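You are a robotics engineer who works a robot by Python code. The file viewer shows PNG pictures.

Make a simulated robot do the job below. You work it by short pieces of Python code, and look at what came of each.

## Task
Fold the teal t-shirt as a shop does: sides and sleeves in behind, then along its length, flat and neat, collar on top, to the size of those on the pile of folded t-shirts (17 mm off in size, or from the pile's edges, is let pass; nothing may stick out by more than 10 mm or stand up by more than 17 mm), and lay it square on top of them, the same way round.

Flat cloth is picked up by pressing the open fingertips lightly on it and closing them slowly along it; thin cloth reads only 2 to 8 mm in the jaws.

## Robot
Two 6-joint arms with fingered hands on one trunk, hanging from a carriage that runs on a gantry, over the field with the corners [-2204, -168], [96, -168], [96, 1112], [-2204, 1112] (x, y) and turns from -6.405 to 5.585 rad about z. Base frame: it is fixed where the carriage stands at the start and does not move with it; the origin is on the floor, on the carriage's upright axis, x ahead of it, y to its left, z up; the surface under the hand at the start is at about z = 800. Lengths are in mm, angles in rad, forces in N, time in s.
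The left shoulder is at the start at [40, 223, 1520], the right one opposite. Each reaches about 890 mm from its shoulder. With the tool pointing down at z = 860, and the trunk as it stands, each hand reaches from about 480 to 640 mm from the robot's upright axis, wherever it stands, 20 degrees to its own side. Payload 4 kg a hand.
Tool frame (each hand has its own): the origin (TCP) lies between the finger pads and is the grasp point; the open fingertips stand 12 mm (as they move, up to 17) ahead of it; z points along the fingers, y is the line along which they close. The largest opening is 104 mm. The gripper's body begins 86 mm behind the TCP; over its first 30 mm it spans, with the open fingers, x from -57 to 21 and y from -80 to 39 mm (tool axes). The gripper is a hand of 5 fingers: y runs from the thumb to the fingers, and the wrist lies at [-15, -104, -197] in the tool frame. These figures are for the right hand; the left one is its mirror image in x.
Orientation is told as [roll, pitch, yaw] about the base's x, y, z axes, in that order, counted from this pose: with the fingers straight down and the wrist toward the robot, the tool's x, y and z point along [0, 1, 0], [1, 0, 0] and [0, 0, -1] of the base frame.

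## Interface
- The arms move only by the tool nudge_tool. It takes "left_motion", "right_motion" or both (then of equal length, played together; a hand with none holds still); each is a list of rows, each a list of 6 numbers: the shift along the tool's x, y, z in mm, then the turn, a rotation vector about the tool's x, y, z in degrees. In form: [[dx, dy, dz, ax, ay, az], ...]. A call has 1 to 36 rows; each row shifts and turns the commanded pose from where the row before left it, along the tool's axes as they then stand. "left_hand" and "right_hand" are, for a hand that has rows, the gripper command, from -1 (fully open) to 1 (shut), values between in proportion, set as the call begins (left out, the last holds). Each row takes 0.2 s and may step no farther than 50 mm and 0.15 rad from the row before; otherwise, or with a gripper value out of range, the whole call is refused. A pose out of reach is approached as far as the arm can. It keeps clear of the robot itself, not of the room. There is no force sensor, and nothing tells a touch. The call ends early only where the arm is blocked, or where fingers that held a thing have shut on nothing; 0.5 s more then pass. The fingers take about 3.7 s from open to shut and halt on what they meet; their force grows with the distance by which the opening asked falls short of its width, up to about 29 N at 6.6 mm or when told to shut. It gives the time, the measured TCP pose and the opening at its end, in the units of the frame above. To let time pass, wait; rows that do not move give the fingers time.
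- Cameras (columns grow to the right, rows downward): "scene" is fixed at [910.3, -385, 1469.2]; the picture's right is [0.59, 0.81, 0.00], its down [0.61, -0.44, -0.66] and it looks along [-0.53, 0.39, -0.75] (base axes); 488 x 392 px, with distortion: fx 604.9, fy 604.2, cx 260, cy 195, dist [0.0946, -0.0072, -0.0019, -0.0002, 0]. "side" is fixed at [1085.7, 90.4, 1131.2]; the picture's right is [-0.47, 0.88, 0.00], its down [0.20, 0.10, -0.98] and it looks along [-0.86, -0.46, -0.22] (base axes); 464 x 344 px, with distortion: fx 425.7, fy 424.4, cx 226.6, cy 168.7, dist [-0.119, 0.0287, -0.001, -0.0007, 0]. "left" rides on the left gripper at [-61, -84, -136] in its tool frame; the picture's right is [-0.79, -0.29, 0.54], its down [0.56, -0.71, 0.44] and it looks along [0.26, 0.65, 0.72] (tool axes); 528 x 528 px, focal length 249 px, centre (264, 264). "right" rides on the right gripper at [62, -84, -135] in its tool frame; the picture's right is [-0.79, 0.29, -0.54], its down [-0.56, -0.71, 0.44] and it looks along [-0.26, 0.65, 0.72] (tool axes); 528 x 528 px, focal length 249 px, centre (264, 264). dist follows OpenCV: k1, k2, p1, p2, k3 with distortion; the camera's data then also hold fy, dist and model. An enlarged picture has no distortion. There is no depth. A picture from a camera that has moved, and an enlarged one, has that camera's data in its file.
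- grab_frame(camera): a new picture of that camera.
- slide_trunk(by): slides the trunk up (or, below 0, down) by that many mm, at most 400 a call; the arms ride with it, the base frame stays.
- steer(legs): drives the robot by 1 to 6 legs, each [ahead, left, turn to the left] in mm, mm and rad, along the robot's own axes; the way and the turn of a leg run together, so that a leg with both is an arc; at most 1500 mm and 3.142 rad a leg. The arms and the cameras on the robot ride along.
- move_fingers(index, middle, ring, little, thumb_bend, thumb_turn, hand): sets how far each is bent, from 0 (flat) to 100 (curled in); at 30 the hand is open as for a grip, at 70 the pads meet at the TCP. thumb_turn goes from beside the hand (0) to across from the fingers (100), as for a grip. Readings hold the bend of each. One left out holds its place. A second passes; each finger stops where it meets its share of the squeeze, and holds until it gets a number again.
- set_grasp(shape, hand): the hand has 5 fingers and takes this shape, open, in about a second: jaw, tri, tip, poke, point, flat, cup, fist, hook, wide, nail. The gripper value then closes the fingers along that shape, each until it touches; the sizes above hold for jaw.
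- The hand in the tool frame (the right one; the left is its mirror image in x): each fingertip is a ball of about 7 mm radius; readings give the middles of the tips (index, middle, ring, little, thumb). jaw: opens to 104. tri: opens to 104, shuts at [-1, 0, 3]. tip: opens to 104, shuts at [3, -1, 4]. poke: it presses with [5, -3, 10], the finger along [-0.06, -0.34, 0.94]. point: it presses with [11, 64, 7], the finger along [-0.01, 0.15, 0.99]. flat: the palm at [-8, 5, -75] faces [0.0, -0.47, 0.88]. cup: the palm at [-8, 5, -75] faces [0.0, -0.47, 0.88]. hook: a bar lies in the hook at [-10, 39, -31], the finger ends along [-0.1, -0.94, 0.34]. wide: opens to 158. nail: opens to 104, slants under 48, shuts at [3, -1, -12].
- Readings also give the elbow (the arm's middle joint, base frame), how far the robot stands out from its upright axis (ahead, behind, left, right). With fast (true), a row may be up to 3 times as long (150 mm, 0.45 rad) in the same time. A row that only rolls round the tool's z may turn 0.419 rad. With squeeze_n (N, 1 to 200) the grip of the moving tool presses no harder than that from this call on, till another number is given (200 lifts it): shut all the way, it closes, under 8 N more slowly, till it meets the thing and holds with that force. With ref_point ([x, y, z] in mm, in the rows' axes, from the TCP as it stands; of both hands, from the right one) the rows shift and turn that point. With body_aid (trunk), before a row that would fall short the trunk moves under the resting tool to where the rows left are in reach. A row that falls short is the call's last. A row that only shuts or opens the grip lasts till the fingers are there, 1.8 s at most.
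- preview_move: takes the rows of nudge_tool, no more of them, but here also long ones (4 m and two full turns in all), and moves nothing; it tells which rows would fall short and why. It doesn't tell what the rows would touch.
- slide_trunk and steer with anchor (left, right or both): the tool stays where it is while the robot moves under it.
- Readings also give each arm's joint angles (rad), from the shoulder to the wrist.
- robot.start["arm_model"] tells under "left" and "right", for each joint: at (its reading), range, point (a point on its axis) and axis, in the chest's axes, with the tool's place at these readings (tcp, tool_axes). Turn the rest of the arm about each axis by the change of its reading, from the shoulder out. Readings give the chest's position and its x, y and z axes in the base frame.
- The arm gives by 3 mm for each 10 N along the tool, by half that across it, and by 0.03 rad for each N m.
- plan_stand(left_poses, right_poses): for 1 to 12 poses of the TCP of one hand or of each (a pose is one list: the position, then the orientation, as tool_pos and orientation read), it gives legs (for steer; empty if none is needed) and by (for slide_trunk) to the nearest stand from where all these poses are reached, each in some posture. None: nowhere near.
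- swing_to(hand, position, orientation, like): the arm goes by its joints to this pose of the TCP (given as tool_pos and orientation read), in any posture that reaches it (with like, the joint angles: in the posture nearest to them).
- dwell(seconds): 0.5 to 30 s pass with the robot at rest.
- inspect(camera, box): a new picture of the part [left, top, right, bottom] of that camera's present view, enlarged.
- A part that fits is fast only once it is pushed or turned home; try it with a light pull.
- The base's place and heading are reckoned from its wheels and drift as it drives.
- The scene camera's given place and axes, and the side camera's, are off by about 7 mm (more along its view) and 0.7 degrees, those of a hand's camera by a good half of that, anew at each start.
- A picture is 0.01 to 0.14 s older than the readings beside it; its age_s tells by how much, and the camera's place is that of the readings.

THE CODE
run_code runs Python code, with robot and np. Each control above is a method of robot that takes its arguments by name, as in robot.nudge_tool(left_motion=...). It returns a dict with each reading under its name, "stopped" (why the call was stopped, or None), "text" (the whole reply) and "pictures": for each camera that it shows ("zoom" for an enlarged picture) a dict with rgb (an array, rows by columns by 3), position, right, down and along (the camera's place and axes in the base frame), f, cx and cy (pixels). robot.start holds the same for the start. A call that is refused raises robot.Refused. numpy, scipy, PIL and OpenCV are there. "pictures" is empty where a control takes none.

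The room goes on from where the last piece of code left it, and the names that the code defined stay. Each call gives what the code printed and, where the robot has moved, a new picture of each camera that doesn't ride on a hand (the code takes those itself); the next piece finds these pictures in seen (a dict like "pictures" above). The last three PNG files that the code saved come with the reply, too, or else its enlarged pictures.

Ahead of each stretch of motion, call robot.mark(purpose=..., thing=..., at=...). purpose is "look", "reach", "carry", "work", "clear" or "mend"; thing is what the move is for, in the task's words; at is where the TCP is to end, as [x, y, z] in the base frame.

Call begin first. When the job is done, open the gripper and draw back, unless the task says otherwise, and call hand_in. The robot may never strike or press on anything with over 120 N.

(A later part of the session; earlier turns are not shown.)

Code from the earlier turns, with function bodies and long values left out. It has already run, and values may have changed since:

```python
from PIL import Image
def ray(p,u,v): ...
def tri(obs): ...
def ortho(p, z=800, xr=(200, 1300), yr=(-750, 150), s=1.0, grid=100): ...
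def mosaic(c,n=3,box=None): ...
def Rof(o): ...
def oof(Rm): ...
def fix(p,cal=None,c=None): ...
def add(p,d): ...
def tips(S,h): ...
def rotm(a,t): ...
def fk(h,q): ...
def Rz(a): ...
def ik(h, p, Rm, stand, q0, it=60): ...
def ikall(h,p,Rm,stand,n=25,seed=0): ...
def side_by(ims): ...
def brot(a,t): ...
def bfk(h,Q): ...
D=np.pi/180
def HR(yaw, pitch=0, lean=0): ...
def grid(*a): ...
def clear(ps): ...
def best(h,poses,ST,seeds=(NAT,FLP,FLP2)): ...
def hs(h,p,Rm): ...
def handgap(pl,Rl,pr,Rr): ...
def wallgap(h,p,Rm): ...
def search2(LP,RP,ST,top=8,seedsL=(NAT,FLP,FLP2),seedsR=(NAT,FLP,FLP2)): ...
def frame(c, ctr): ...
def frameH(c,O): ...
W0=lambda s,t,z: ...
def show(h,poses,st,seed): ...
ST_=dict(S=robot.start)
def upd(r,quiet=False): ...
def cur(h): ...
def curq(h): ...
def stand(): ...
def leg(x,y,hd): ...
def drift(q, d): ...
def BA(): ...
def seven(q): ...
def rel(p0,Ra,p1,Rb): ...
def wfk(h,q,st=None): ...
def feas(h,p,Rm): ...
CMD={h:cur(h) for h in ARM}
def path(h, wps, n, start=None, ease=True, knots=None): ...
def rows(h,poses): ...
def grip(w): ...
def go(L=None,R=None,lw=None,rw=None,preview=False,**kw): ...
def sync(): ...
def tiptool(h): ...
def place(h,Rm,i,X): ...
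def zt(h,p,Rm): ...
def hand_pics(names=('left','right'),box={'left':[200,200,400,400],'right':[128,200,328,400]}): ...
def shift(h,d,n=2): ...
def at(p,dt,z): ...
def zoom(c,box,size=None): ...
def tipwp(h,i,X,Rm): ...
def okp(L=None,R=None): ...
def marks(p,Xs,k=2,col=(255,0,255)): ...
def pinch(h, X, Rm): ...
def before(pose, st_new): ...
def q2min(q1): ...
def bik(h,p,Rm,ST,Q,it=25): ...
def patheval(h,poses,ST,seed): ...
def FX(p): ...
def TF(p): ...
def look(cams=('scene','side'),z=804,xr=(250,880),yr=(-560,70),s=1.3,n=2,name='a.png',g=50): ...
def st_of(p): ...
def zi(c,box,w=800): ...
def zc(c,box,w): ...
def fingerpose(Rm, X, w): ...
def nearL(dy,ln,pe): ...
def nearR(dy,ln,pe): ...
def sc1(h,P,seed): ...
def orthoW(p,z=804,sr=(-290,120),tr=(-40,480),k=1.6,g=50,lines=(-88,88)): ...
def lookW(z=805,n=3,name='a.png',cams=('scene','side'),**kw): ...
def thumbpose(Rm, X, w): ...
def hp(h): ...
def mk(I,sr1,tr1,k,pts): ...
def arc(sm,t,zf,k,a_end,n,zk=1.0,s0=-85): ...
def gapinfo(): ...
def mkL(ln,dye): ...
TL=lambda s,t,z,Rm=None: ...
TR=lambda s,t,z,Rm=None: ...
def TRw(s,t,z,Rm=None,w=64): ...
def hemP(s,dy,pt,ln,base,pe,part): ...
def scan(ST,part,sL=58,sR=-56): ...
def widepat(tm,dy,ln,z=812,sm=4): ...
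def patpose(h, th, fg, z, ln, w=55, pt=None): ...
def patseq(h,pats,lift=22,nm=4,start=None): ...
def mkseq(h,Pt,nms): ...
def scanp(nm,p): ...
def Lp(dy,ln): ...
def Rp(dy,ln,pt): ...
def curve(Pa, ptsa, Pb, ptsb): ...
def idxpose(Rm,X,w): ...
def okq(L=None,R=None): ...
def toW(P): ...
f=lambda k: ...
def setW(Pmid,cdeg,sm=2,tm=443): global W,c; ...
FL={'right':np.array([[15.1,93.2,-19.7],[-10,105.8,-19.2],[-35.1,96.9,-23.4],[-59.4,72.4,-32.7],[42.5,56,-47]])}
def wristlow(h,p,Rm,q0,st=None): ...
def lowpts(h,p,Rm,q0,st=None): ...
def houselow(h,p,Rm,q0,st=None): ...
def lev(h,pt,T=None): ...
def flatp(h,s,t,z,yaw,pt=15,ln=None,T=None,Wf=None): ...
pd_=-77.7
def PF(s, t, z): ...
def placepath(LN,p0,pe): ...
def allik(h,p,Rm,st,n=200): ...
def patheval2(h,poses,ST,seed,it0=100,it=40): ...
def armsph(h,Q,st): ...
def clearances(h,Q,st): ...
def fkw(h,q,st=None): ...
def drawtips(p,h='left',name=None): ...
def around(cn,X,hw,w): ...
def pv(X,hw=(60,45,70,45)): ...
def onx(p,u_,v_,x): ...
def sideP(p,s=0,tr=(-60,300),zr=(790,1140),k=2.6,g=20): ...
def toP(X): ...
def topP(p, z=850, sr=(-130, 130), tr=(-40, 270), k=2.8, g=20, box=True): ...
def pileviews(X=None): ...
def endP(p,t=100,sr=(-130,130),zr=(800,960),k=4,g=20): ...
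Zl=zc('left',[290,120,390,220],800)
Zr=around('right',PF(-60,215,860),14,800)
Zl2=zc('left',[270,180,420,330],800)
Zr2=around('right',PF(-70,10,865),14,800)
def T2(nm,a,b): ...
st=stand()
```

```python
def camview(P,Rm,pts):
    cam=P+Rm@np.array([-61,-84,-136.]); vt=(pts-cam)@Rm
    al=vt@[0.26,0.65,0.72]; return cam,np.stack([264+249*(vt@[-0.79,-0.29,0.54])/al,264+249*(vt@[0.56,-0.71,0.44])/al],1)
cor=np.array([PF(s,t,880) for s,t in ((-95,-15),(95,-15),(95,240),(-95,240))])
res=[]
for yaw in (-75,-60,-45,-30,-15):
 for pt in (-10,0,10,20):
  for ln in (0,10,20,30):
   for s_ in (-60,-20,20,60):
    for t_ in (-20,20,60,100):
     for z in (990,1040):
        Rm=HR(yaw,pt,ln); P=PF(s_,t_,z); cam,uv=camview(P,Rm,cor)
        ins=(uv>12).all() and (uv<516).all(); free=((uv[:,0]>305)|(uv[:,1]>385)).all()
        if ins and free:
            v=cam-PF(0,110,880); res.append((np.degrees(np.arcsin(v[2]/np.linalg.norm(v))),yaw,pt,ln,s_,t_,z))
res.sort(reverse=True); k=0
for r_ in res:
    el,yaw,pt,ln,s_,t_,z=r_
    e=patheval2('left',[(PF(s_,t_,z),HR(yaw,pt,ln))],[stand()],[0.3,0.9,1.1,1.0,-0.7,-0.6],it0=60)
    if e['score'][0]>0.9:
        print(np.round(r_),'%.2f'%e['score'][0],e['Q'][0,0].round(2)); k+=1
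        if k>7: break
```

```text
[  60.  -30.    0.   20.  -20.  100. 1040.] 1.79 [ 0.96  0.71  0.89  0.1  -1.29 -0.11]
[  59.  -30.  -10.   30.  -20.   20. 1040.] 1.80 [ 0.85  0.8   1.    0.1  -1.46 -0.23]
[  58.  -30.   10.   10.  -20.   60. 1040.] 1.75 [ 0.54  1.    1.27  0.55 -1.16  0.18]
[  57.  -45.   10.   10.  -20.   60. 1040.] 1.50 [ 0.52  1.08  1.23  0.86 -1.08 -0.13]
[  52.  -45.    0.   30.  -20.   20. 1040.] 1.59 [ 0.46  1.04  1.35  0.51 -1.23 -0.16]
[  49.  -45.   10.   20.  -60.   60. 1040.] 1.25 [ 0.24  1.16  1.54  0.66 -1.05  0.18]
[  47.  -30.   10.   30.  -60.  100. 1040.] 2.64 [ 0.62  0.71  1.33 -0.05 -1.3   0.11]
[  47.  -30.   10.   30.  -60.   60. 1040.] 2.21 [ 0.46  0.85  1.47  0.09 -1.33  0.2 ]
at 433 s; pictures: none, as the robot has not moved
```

```python
Rr=HR(pd_,27,33)
L1=[(PF(-1,t_,z),Rr) for t_,z in ((2,881),(1,881.5),(-2,883),(-5,886),(-8,891),(-11,899),(-12,910))]
L2=path('left',[(PF(-6,-4,950),HR(-66,20,28)),(PF(-20,65,1035),HR(-30,5,18))],13,start=L1[-1])
e=patheval2('left',L1+L2,[stand()],curq('left')); print(e['score'],e['dq'],e['Q'][6::3,0].round(2))
print(okq(L1+L2))
```

```text
[-1.] [0.9] [[ 0.    1.25  0.92  2.54 -0.5  -1.9 ]
 [-0.26  1.42  1.23  2.12 -0.17 -1.17]
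 [-0.26  1.39  1.36  0.85 -0.32  0.2 ]
 [ 0.24  1.13  1.36  0.67 -0.91  0.1 ]
 [ 0.62  0.91  1.22  0.39 -1.23  0.05]]
(True, 'every row is in reach\nleft fingertips at the last pose, as now bent (base frame): [[1020.0, -225.0, 1029.0], [')
at 433 s; pictures: scene, side
```

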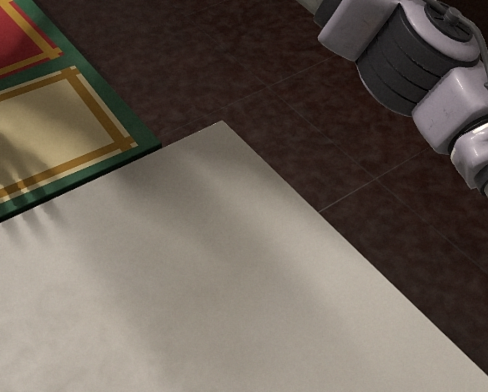

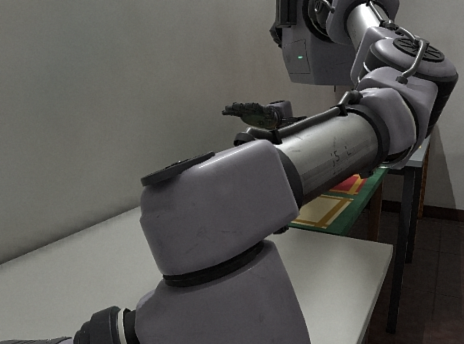

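```python
L1=[(PF(-1,t_,z),Rr) for t_,z in ((2,881),(1,881.5),(-1,883),(-3,887),(-4,893),(-2,902))]
bestp=None
for t_ in (30,55):
 for z in (935,960):
  for yaw in (-77,-68):
   for pt,ln in ((10,24),(18,26),(5,28),(15,20)):
    L2=path('left',[(PF(0,t_,z),HR(yaw,pt,ln)),(PF(-20,65,1035),HR(-30,5,18))],16,start=L1[-1])
    e=patheval2('left',L1+L2,[stand()],curq('left'),it0=30,it=25)
    if e['ok'][0] and (bestp is None or e['dq'][0]<bestp[0]): bestp=(e['dq'][0],e['score'][0],(t_,z,yaw,pt,ln),L2,e['Q'][:,0])
print(bestp[:3]); print(bestp[4][5::3].round(2)); L2=bestp[3]; print(okq(L1+L2))
```

```text
(np.float64(0.207003426336674), np.float64(1.143089296979866), (30, 960, -68, 15, 20))
[[ 0.07  1.2   0.9   2.43 -0.51 -1.86]
 [ 0.08  1.22  1.04  1.98 -0.47 -1.35]
 [ 0.27  1.17  1.07  1.5  -0.69 -0.91]
 [ 0.34  1.11  1.2   1.01 -0.82 -0.38]
 [ 0.5   1.    1.22  0.63 -1.05 -0.1 ]
 [ 0.66  0.89  1.18  0.37 -1.23  0.02]]
(True, 'every row is in reach\nleft fingertips at the last pose, as now bent (base frame): [[1020.0, -225.0, 1029.0], [')
at 433 s; pictures: scene, side
```

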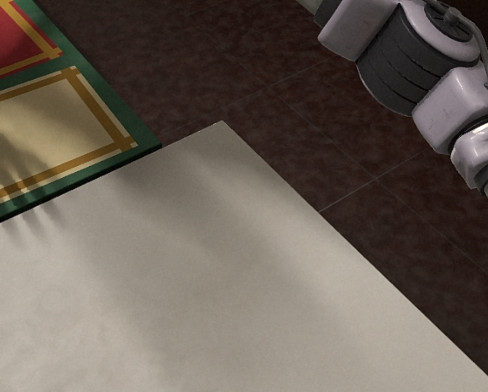

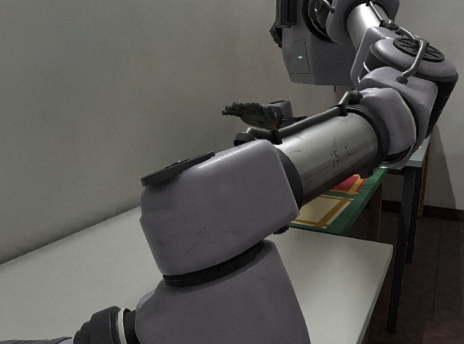

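```python
L1=[(PF(-1,t_,z),Rr) for t_,z in ((2,882),(1,884),(-1,887),(-2,891),(-3,896),(-2,904))]
L2=path('left',[(PF(0,30,960),HR(-68,15,20)),(PF(-20,65,1035),HR(-30,5,18))],16,start=L1[-1])
robot.mark(purpose='clear',thing='folded teal t-shirt on the pile',at=list(map(float,L2[-1][0])))
go(L1+L2,lw=60)
Z=around('right',PF(0,110,870),40,1000); Pl=TF(mosaic('left',2))
sideP(Z,tr=(-50,270),zr=(790,960),k=5).save('a.png')
side_by([Image.fromarray(Pl['rgb']).resize((900,900),Image.BICUBIC),topP(Pl,878,k=3.3)]).save('b.png'); print(toP(Pl['position']))
```

```text
t 438.4 stopped None base [97.7, -167.0, -1.011] chest [96.4, -164.0, 1250.0] hd -57.70
  left [1014.4, -218.1, 1036.0] [ 18.   -5.2 -29.8] w 59.5 q [ 0.7   0.86  1.17  0.31 -1.27  0.04]
  right [166.4, -317.9, 964.8] [ 15.8 -47.8 -11.9] w 96.0 q [-1.02 -0.04  2.38 -1.56  1.05  1.56]
   left meas-cmd [ 0.1 -0.3  1. ] [-0.1 -0.2  0.2] tips [[1043.0, -243.2, 1032.5], [1051.5, -227.3, 1038.6], [1060.7, -212.5, 1048.3], [982.2, -198.6, 1029.3]]
[-157.231   76.132 1143.713]
at 438 s; pictures: scene, side, a.png, b.png
```

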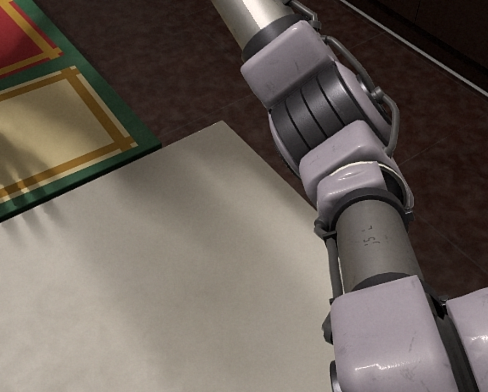

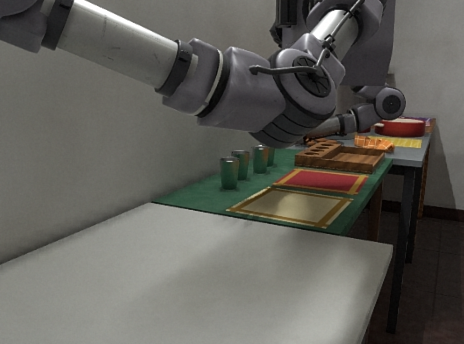

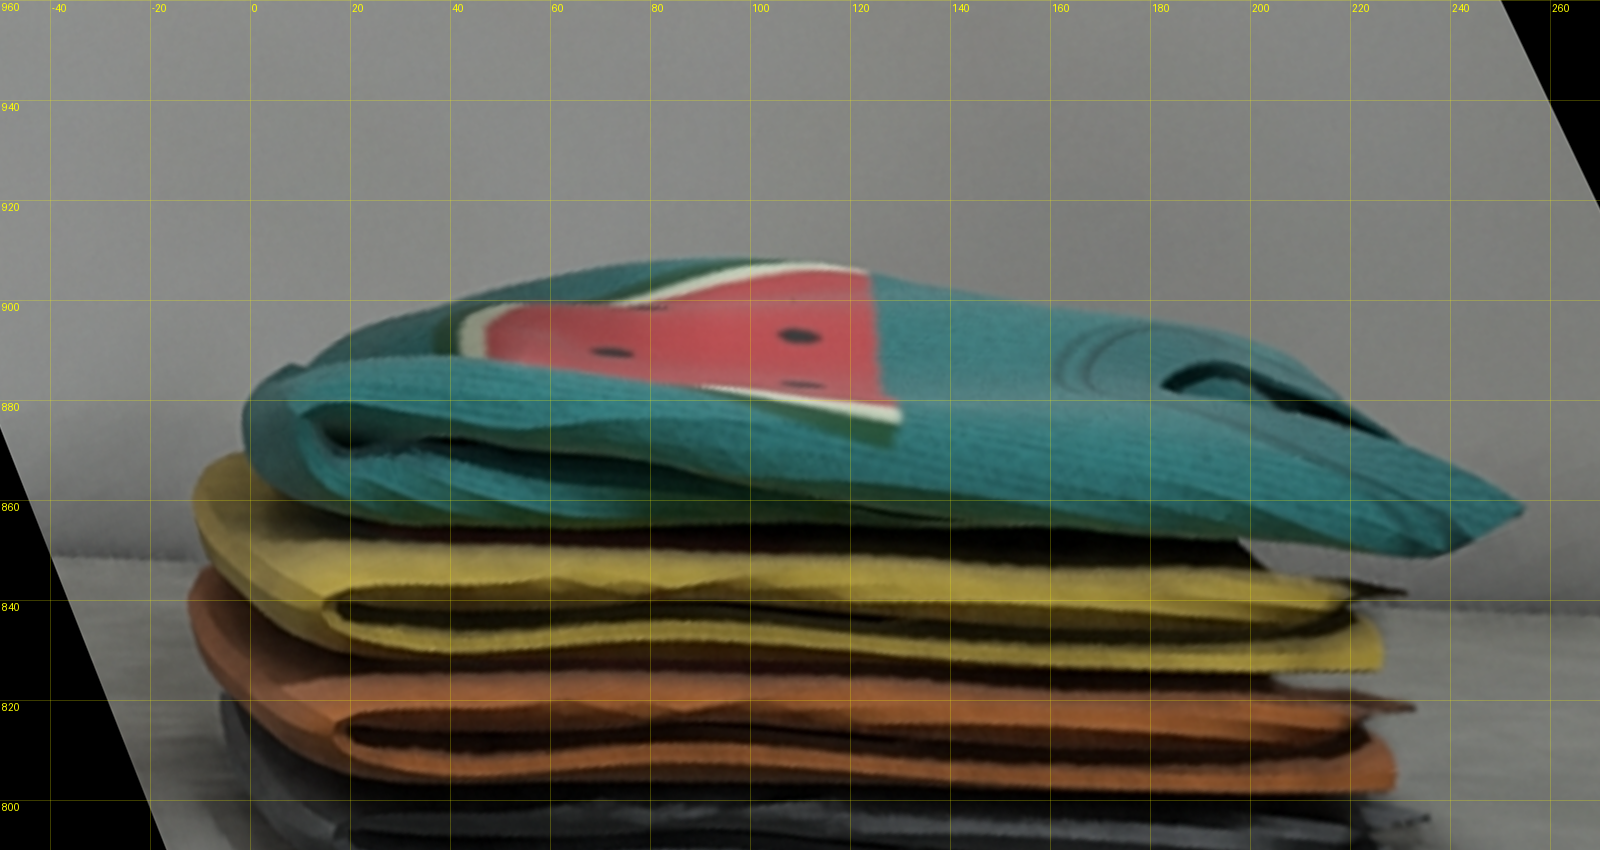

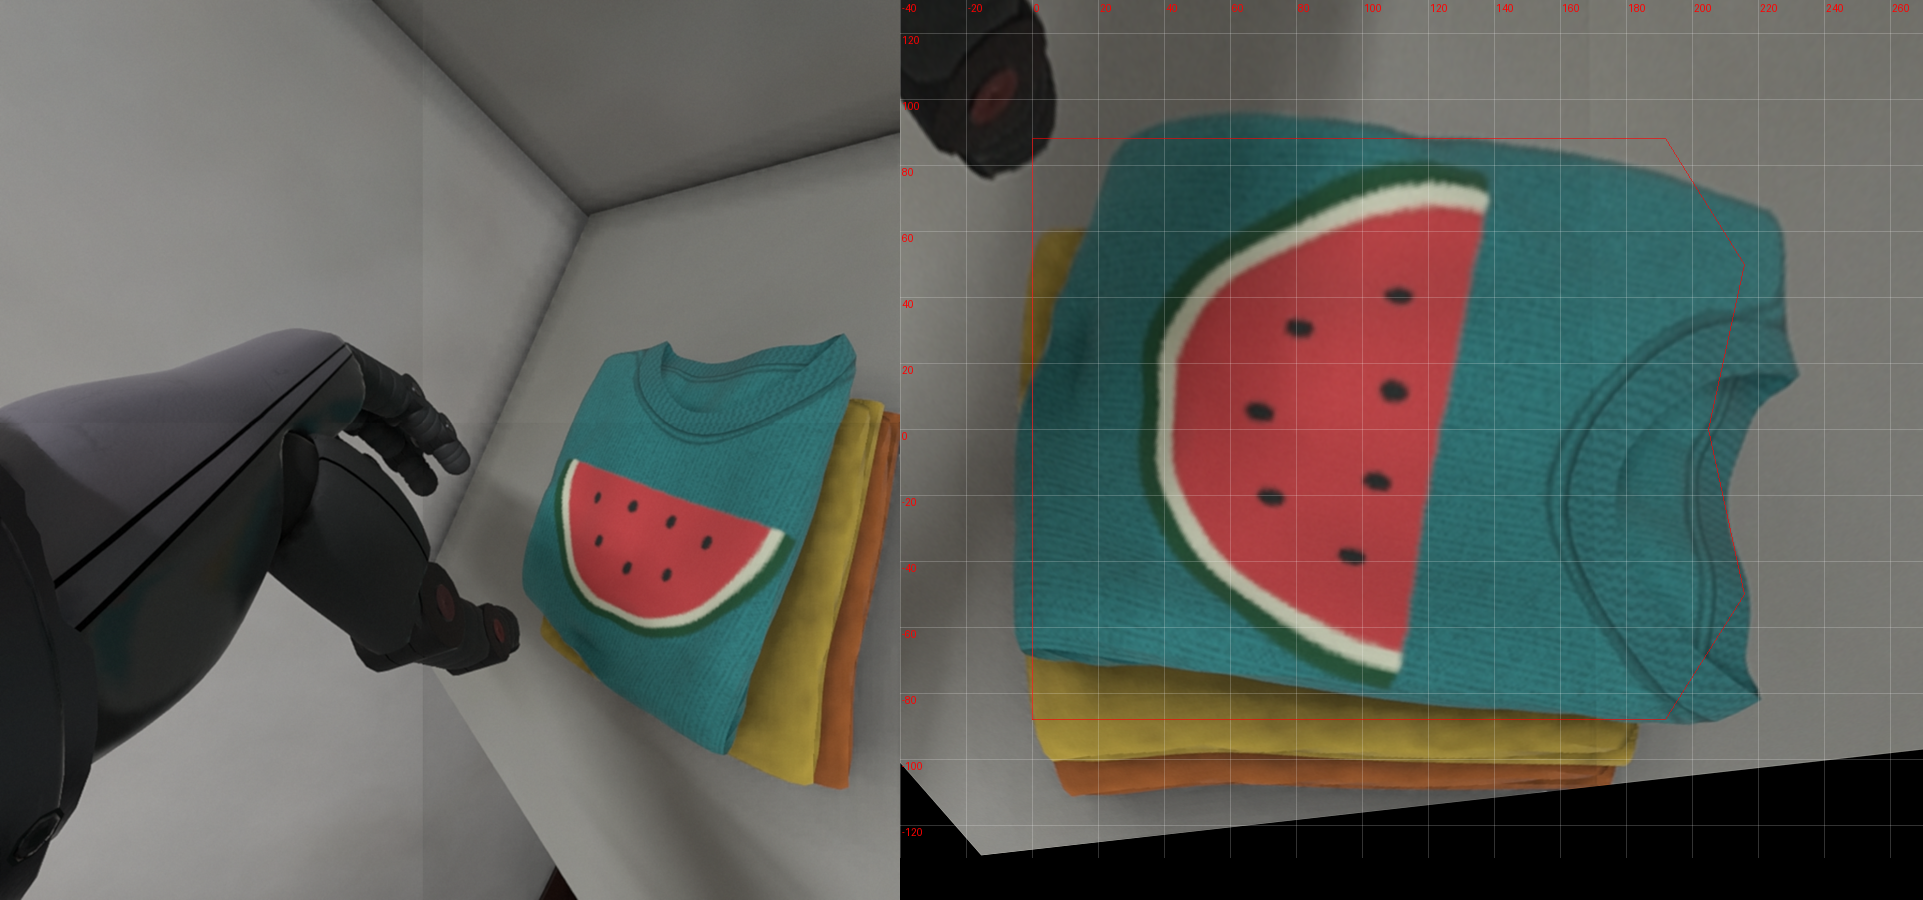

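```python
Zl=zc('left',[295,180,528,470],1000); Zr=around('right',PF(0,120,880),36,1500)
Image.fromarray(Zl['rgb']).save('a.png'); Image.fromarray(Zr['rgb'][350:1150]).save('b.png'); print(Zl['rgb'].shape)
```

```text
(1000, 1000, 3)
at 438 s; pictures: a.png, b.png
```

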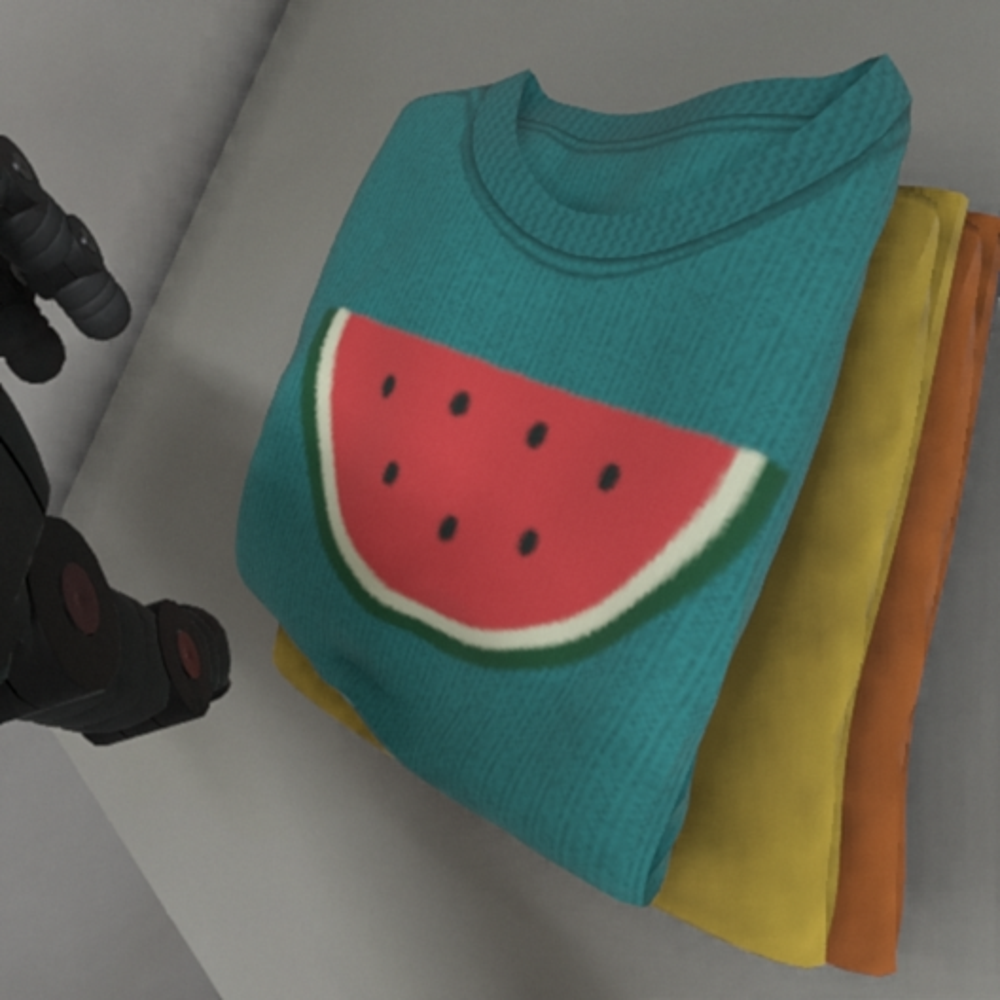

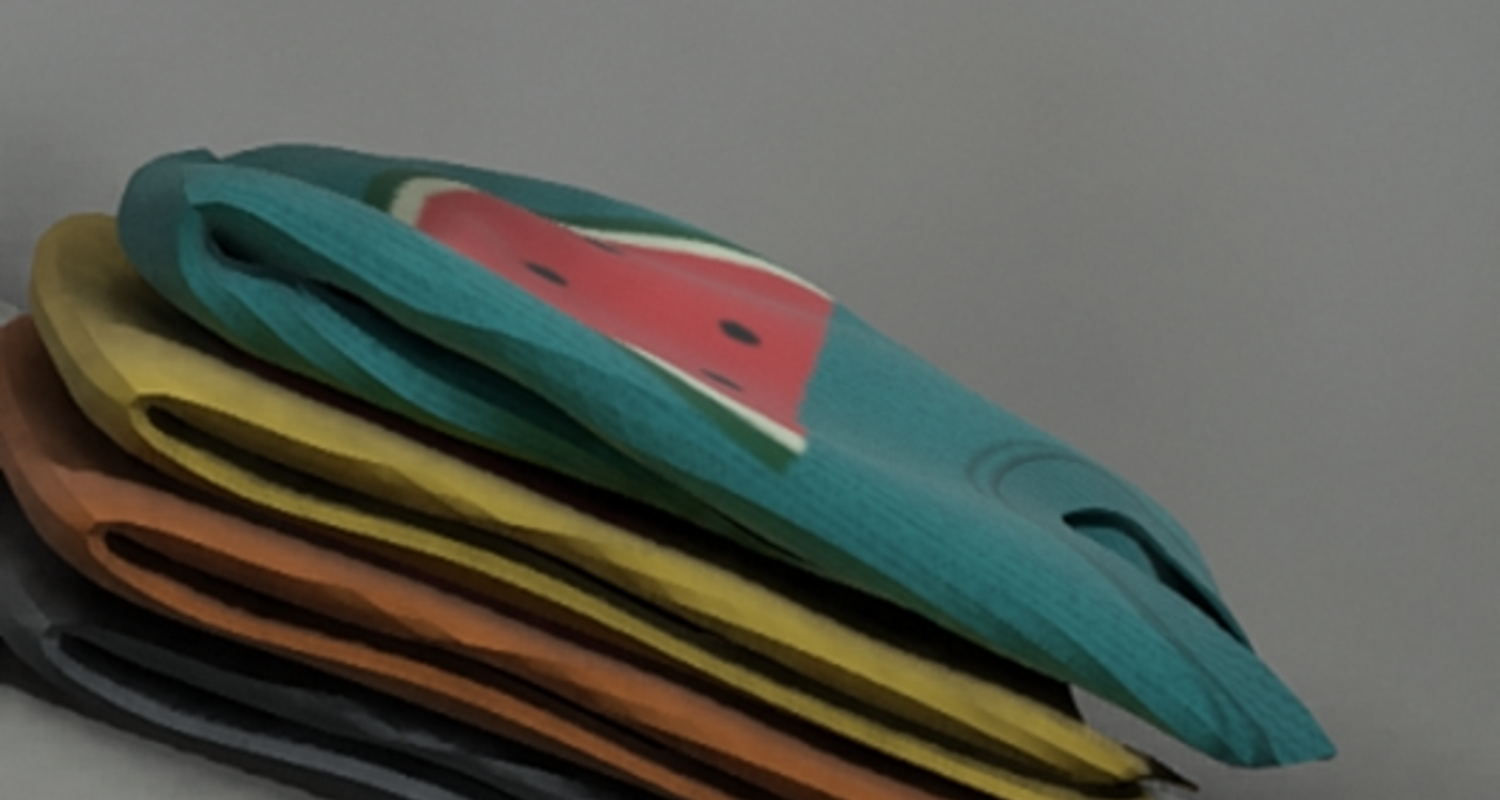

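```python
for nm,a,b in (('print near corner',(790,466),(785,470)),('print far corner',(345,308),(835,302)),('seed',(460,403),(738,332)),('seed2',(537,434),(720,380)),('seed3',(448,528),(546,273)),('near tip',(887,54),(1337,752)),('fold near',(650,900),(195,205)),('neck front',(590,214),(1063,518))):
    T2(nm,(Zl,*a),(Zr,b[0],b[1]+350))
T2('pile fold corner',(Zl,826,966),(Zr,135,405+350)); T2('pile shoulder',(Zl,938,205),(Zr,1152,765+350))
```

```text
print near corner [-79.7 109.7 881.6] [0.4 0.4]
print far corner [ 49.3 134.1 900.7] [1. 1.]
seed [  2.  108.9 892.7] [0.9 0.9]
seed2 [-20.  104.9 885.4] [0.9 0.9]
seed3 [ -2.5  70.6 890.1] [1.3 1.3]
near tip [-79.8 225.9 869.9] [0.7 0.7]
fold near [-70.8   1.8 886. ] [0.6 0.6]
neck front [-20.3 175.5 884.9] [1.2 1.2]
pile fold corner [-96.3   1.8 854.6] [1.9 1.9]
pile shoulder [-92.4 188.6 856.8] [2. 2.]
at 438 s; pictures: none, as the robot has not moved
```

```python
def fp(s_,t_,z,dy=0,pt=18,ln=None): return flatp('left',s_,t_,z,pd_+90+dy,pt,ln,Wf=PF)
A1=path('left',[fp(-5,120,975,-22,14),fp(10,135,915,-10)],12)
A2=path('left',[fp(10,135,892,-10),fp(10,135,880,-10)],6,start=A1[-1],knots=[0,.55,1])
A3=path('left',[fp(55,124,880,0)],12,start=A2[-1])
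L=A1+A2+A3
e=patheval2('left',L,[stand()],curq('left')); print(e['score'],e['dq'],e['Q'][-1].round(2),houselow('left',*L[-1],e['Q'][-1,0])[0])
print(toP(A2[-1][0]+FL['left']@A2[-1][1].T).round(0).tolist())
if e['score'][0]>0.5 and okp(L):
    robot.mark(purpose='reach',thing='folded teal t-shirt on the pile',at=list(map(float,A2[-1][0])))
    upd(robot.set_grasp(shape='flat',hand='left'),quiet=True)
    go(A1+A2)
    print(toP(tips(ST_['S'],'left')).round(1).tolist())
    Z=around('right',PF(0,110,880),42,1000); sideP(Z,tr=(-50,270),zr=(790,960),k=5).save('a.png')
    Image.fromarray(hp('left')['rgb']).resize((900,900),Image.BICUBIC).save('b.png')
```

```text
[1.423] [0.144] [[ 0.7   0.5   0.53 -0.54 -0.72  1.32]] [([891.0, -259.0], 1027), ([803.0, -331.0], 888)]
[[-6.0, 157.0, 884.0], [10.0, 135.0, 880.0], [5.0, 108.0, 880.0], [-14.0, 79.0, 884.0], [-55.0, 171.0, 895.0]]
t 443.4 stopped None base [97.7, -167.0, -1.011] chest [96.6, -164.0, 1250.0] hd -57.71
  left [964.0, -294.6, 831.9] [ -4.3 -18.2   2.2] w 0.0 q [ 0.41  0.54  1.01 -0.3  -0.83  1.13]
  right [166.6, -318.0, 964.8] [ 15.8 -47.8 -11.8] w 96.0 q [-1.02 -0.04  2.38 -1.56  1.05  1.56]
   left meas-cmd [0.5 0.3 1.6] [ 0.2 -0.2 -0.1] tips [[1046.4, -305.1, 883.3], [1058.3, -279.3, 884.7], [1048.6, -255.4, 882.7], [1003.7, -330.3, 897.4]]
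[[-7.2, 157.1, 883.3], [9.9, 134.5, 884.7], [5.5, 109.0, 882.7], [-15.9, 78.9, 886.6], [-54.3, 172.7, 897.4]]
at 443 s; pictures: scene, side, a.png, b.png
```

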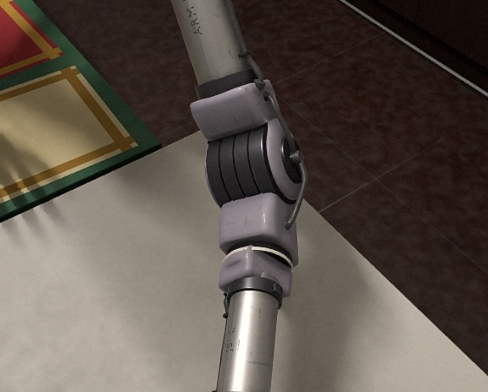

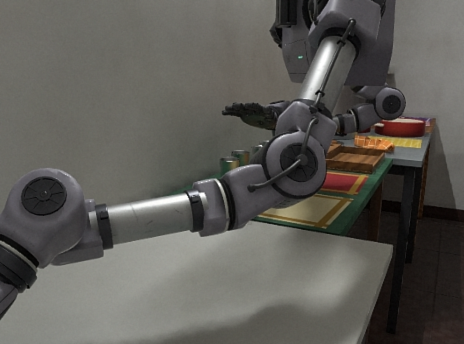

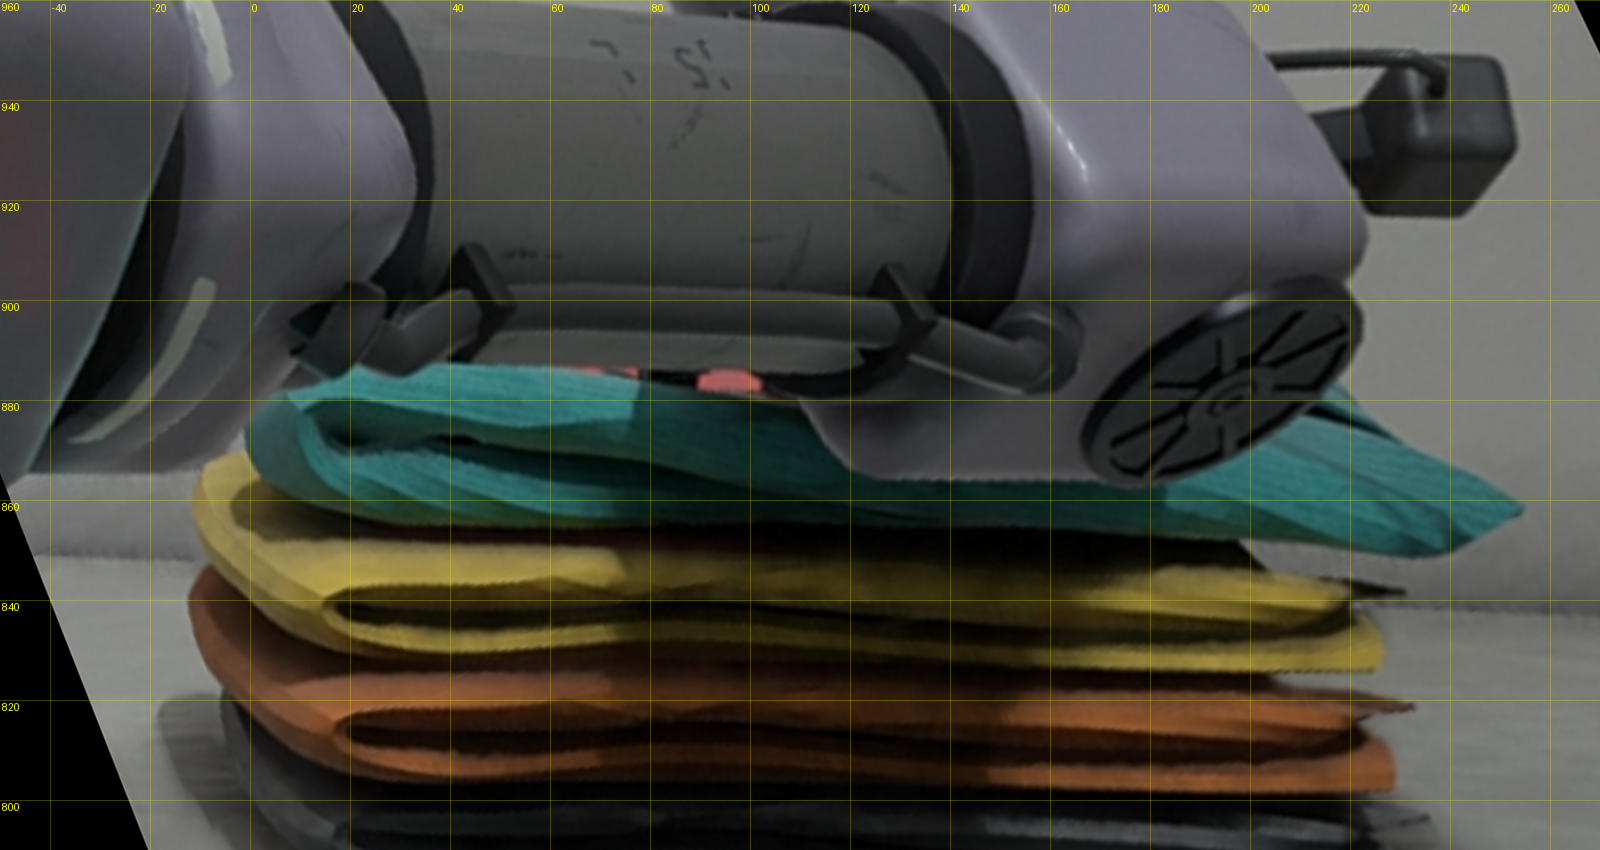

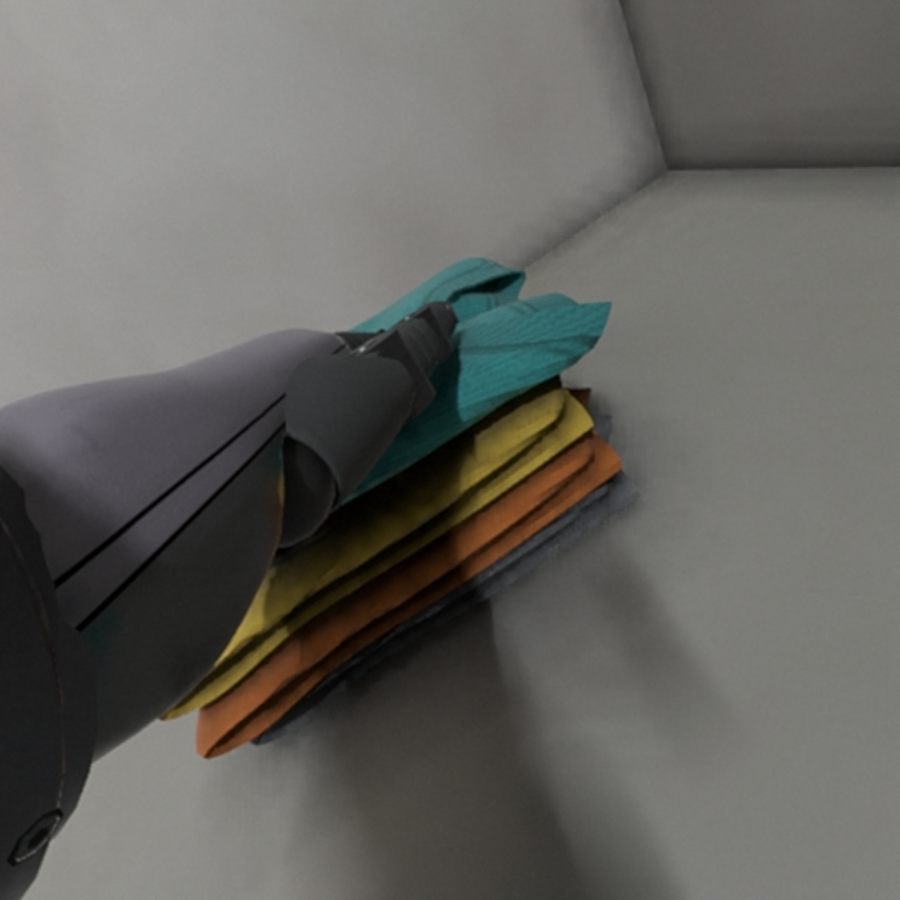

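```python
A3=path('left',[fp(55,124,881,0)],12)
robot.mark(purpose='work',thing='folded teal t-shirt on the pile, slid to roll out its near edge',at=list(map(float,A3[-1][0])))
go(A3); print(toP(tips(ST_['S'],'left')).round(1).tolist())
Z=around('right',PF(0,110,880),42,1000); sideP(Z,tr=(-50,270),zr=(790,960),k=5).save('a.png')
Image.fromarray(zc('left',[60,120,420,480],1000)['rgb']).save('b.png')
```

```text
t 446.3 stopped None base [97.7, -167.0, -1.011] chest [96.5, -164.2, 1250.0] hd -57.70
  left [1009.6, -291.4, 833.1] [ -4.7 -18.3  12.3] w 0.0 q [ 0.69  0.51  0.55 -0.53 -0.73  1.32]
  right [166.5, -318.2, 964.8] [ 15.8 -47.8 -11.8] w 96.0 q [-1.02 -0.04  2.38 -1.56  1.05  1.56]
   left meas-cmd [ 0.4 -0.5  1.8] [-0.1 -0.3 -0. ] tips [[1094.1, -285.6, 887.1], [1099.6, -259.7, 883.4], [1085.6, -237.3, 885.0], [1054.8, -319.2, 898.9]]
[[43.5, 148.3, 887.1], [54.4, 124.2, 883.4], [45.5, 99.3, 885.0], [21.0, 74.1, 886.4], [-2.1, 172.7, 898.9]]
at 448 s; pictures: scene, side, a.png, b.png
```

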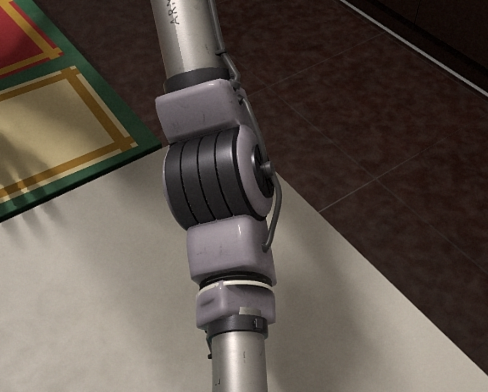

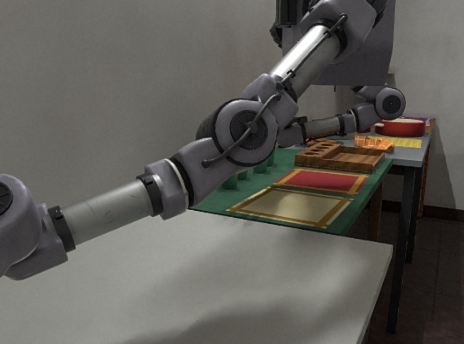

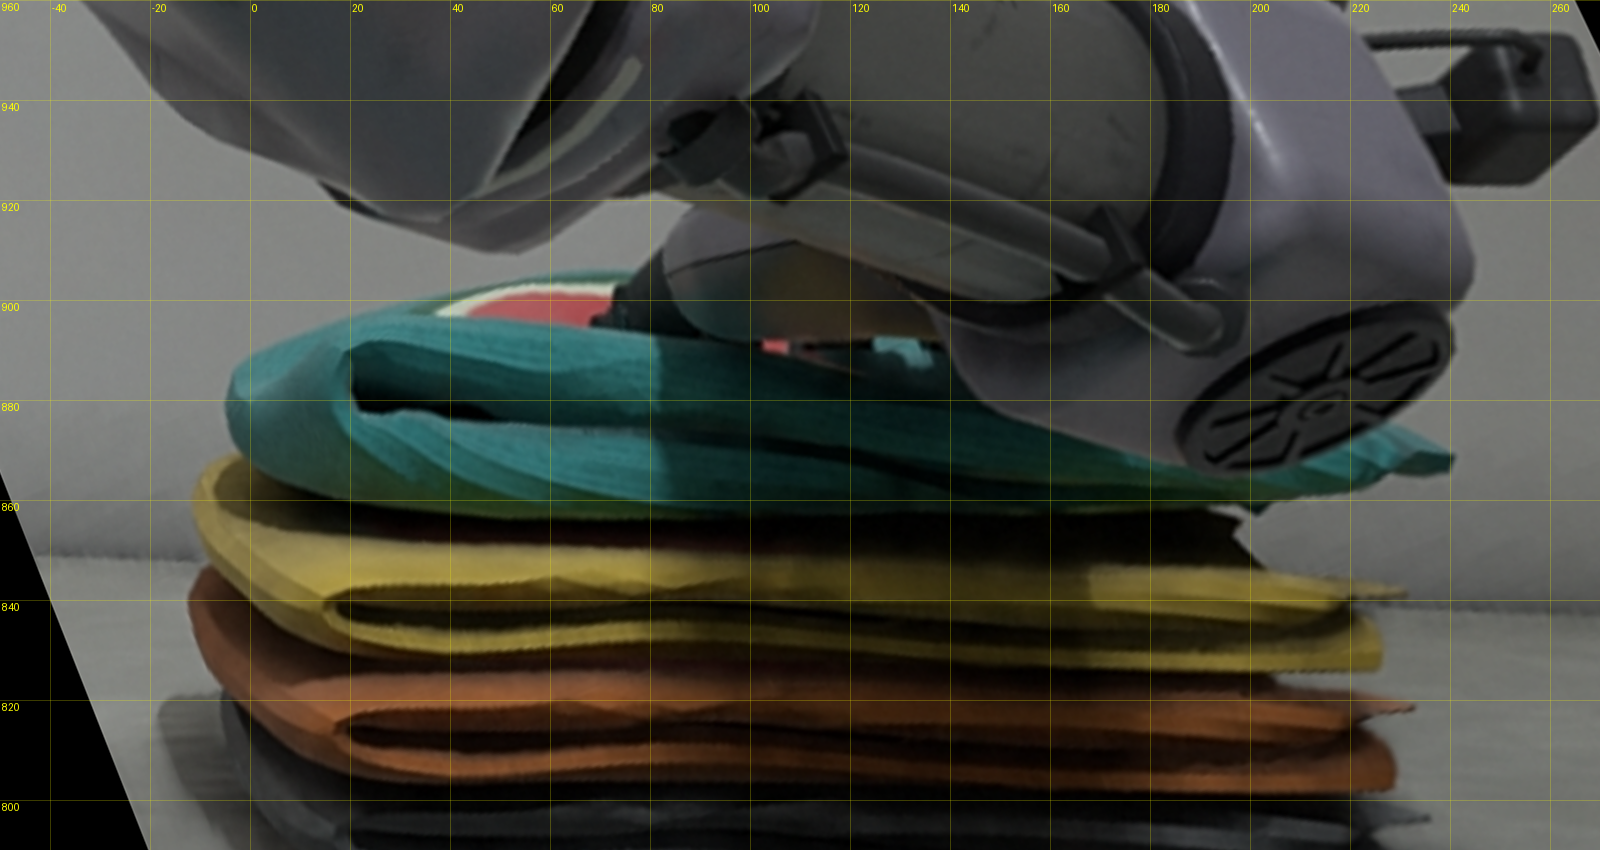

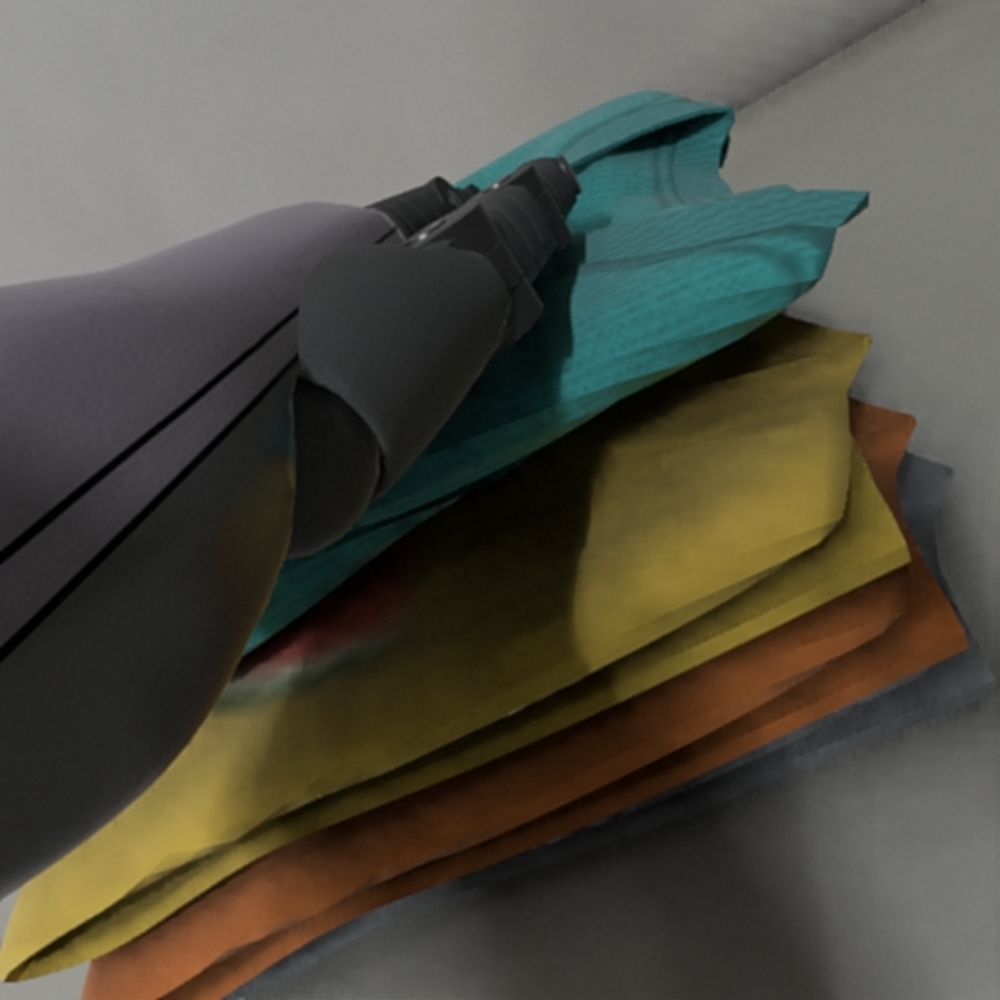

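```python
cor=np.array([PF(s,t,880) for s,t in ((-95,-15),(125,-15),(125,240),(-95,240))])
res=[]
for yaw in (-30,-20,-10,0):
 for pt in (-10,0,8):
  for ln in (0,8,16):
   for s_ in (-100,-70,-40,-10):
    for t_ in (0,30,60,90,120):
     for z in (940,970,1000):
        Rm=HR(yaw,pt,ln); P=PF(s_,t_,z); cam,uv=camview(P,Rm,cor)
        ins=(uv>8).all() and (uv<520).all(); free=((uv[:,0]>285)|((uv[:,1]>300)&(uv[:,0]>235))|((uv[:,1]>380)&(uv[:,0]>150))).all()
        if ins and free:
            v=cam-PF(10,110,880); res.append((np.degrees(np.arcsin(v[2]/np.linalg.norm(v)))-0.06*(z-940),yaw,pt,ln,s_,t_,z))
res.sort(reverse=True); k=0
for r_ in res:
    el,yaw,pt,ln,s_,t_,z=r_
    e=patheval2('left',[(PF(s_,t_,z),HR(yaw,pt,ln))],[stand()],curq('left'),it0=60)
    if e['score'][0]>0.9:
        print(np.round(r_),'%.2f'%e['score'][0],e['Q'][0,0].round(2)); k+=1
        if k>5: break
```

```text
[  54.  -30.    0.    8.  -10.   30. 1000.] 1.51 [ 0.68  0.96  1.04  0.6  -1.24 -0.02]
[  54.  -30.    0.   16.  -10.   60. 1000.] 1.74 [ 0.79  0.82  0.96  0.32 -1.24 -0.06]
[  52.  -30.    0.   16.  -10.   30. 1000.] 1.72 [ 0.66  0.91  1.08  0.44 -1.25 -0.01]
[  51.  -30.    0.    8.  -10.    0. 1000.] 1.35 [ 0.52  1.07  1.13  0.74 -1.21  0.05]
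[ 50. -30.   0.  16. -10.  30. 970.] 1.76 [ 0.61  0.9   1.05  0.43 -1.19 -0.  ]
[  50.  -20.    0.   16.  -40.   60. 1000.] 2.05 [ 0.7   0.8   1.13  0.21 -1.37  0.2 ]
at 448 s; pictures: none, as the robot has not moved
```

```python
LOOK=(PF(-20,45,990),HR(-26,1,13))
P0,R0_=CMD['left']
L=path('left',[(P0+[-3,0,32],R0_),(PF(-28,85,925),HR(-5,11,3)),LOOK],14)
if okp(L):
    robot.mark(purpose='look',thing='folded teal t-shirt on the pile',at=list(map(float,L[-1][0])))
    go(L)
    def lookP(z=880):
        global Zr,Pl
        Zr=around('right',PF(0,110,870),40,1500); Pl=TF(mosaic('left',2))
        sideP(Zr,tr=(-50,270),zr=(790,960),k=5).save('a.png')
        side_by([Image.fromarray(Pl['rgb']).resize((900,900),Image.BICUBIC),topP(Pl,z,sr=(-120,150),k=3.3)]).save('b.png'); print(toP(Pl['position']))
    lookP()
```

```text
t 450.9 stopped None base [97.7, -167.0, -1.011] chest [96.6, -164.0, 1250.0] hd -57.70
  left [1010.4, -197.6, 991.0] [ 13.1  -1.  -26. ] w 96.0 q [ 0.65  0.88  1.1   0.4  -1.25  0.1 ]
  right [166.7, -317.9, 964.8] [ 15.8 -47.8 -11.9] w 96.0 q [-1.02 -0.04  2.38 -1.56  1.05  1.56]
   left meas-cmd [0.4 0.6 1. ] [ 0.1 -0.  -0. ] tips [[1086.8, -257.7, 1014.2], [1107.5, -238.7, 1013.6], [1109.9, -214.3, 1023.1], [1038.8, -267.6, 1028.8]]
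[-143.327   60.951 1113.495]
at 451 s; pictures: scene, side, a.png, b.png
```

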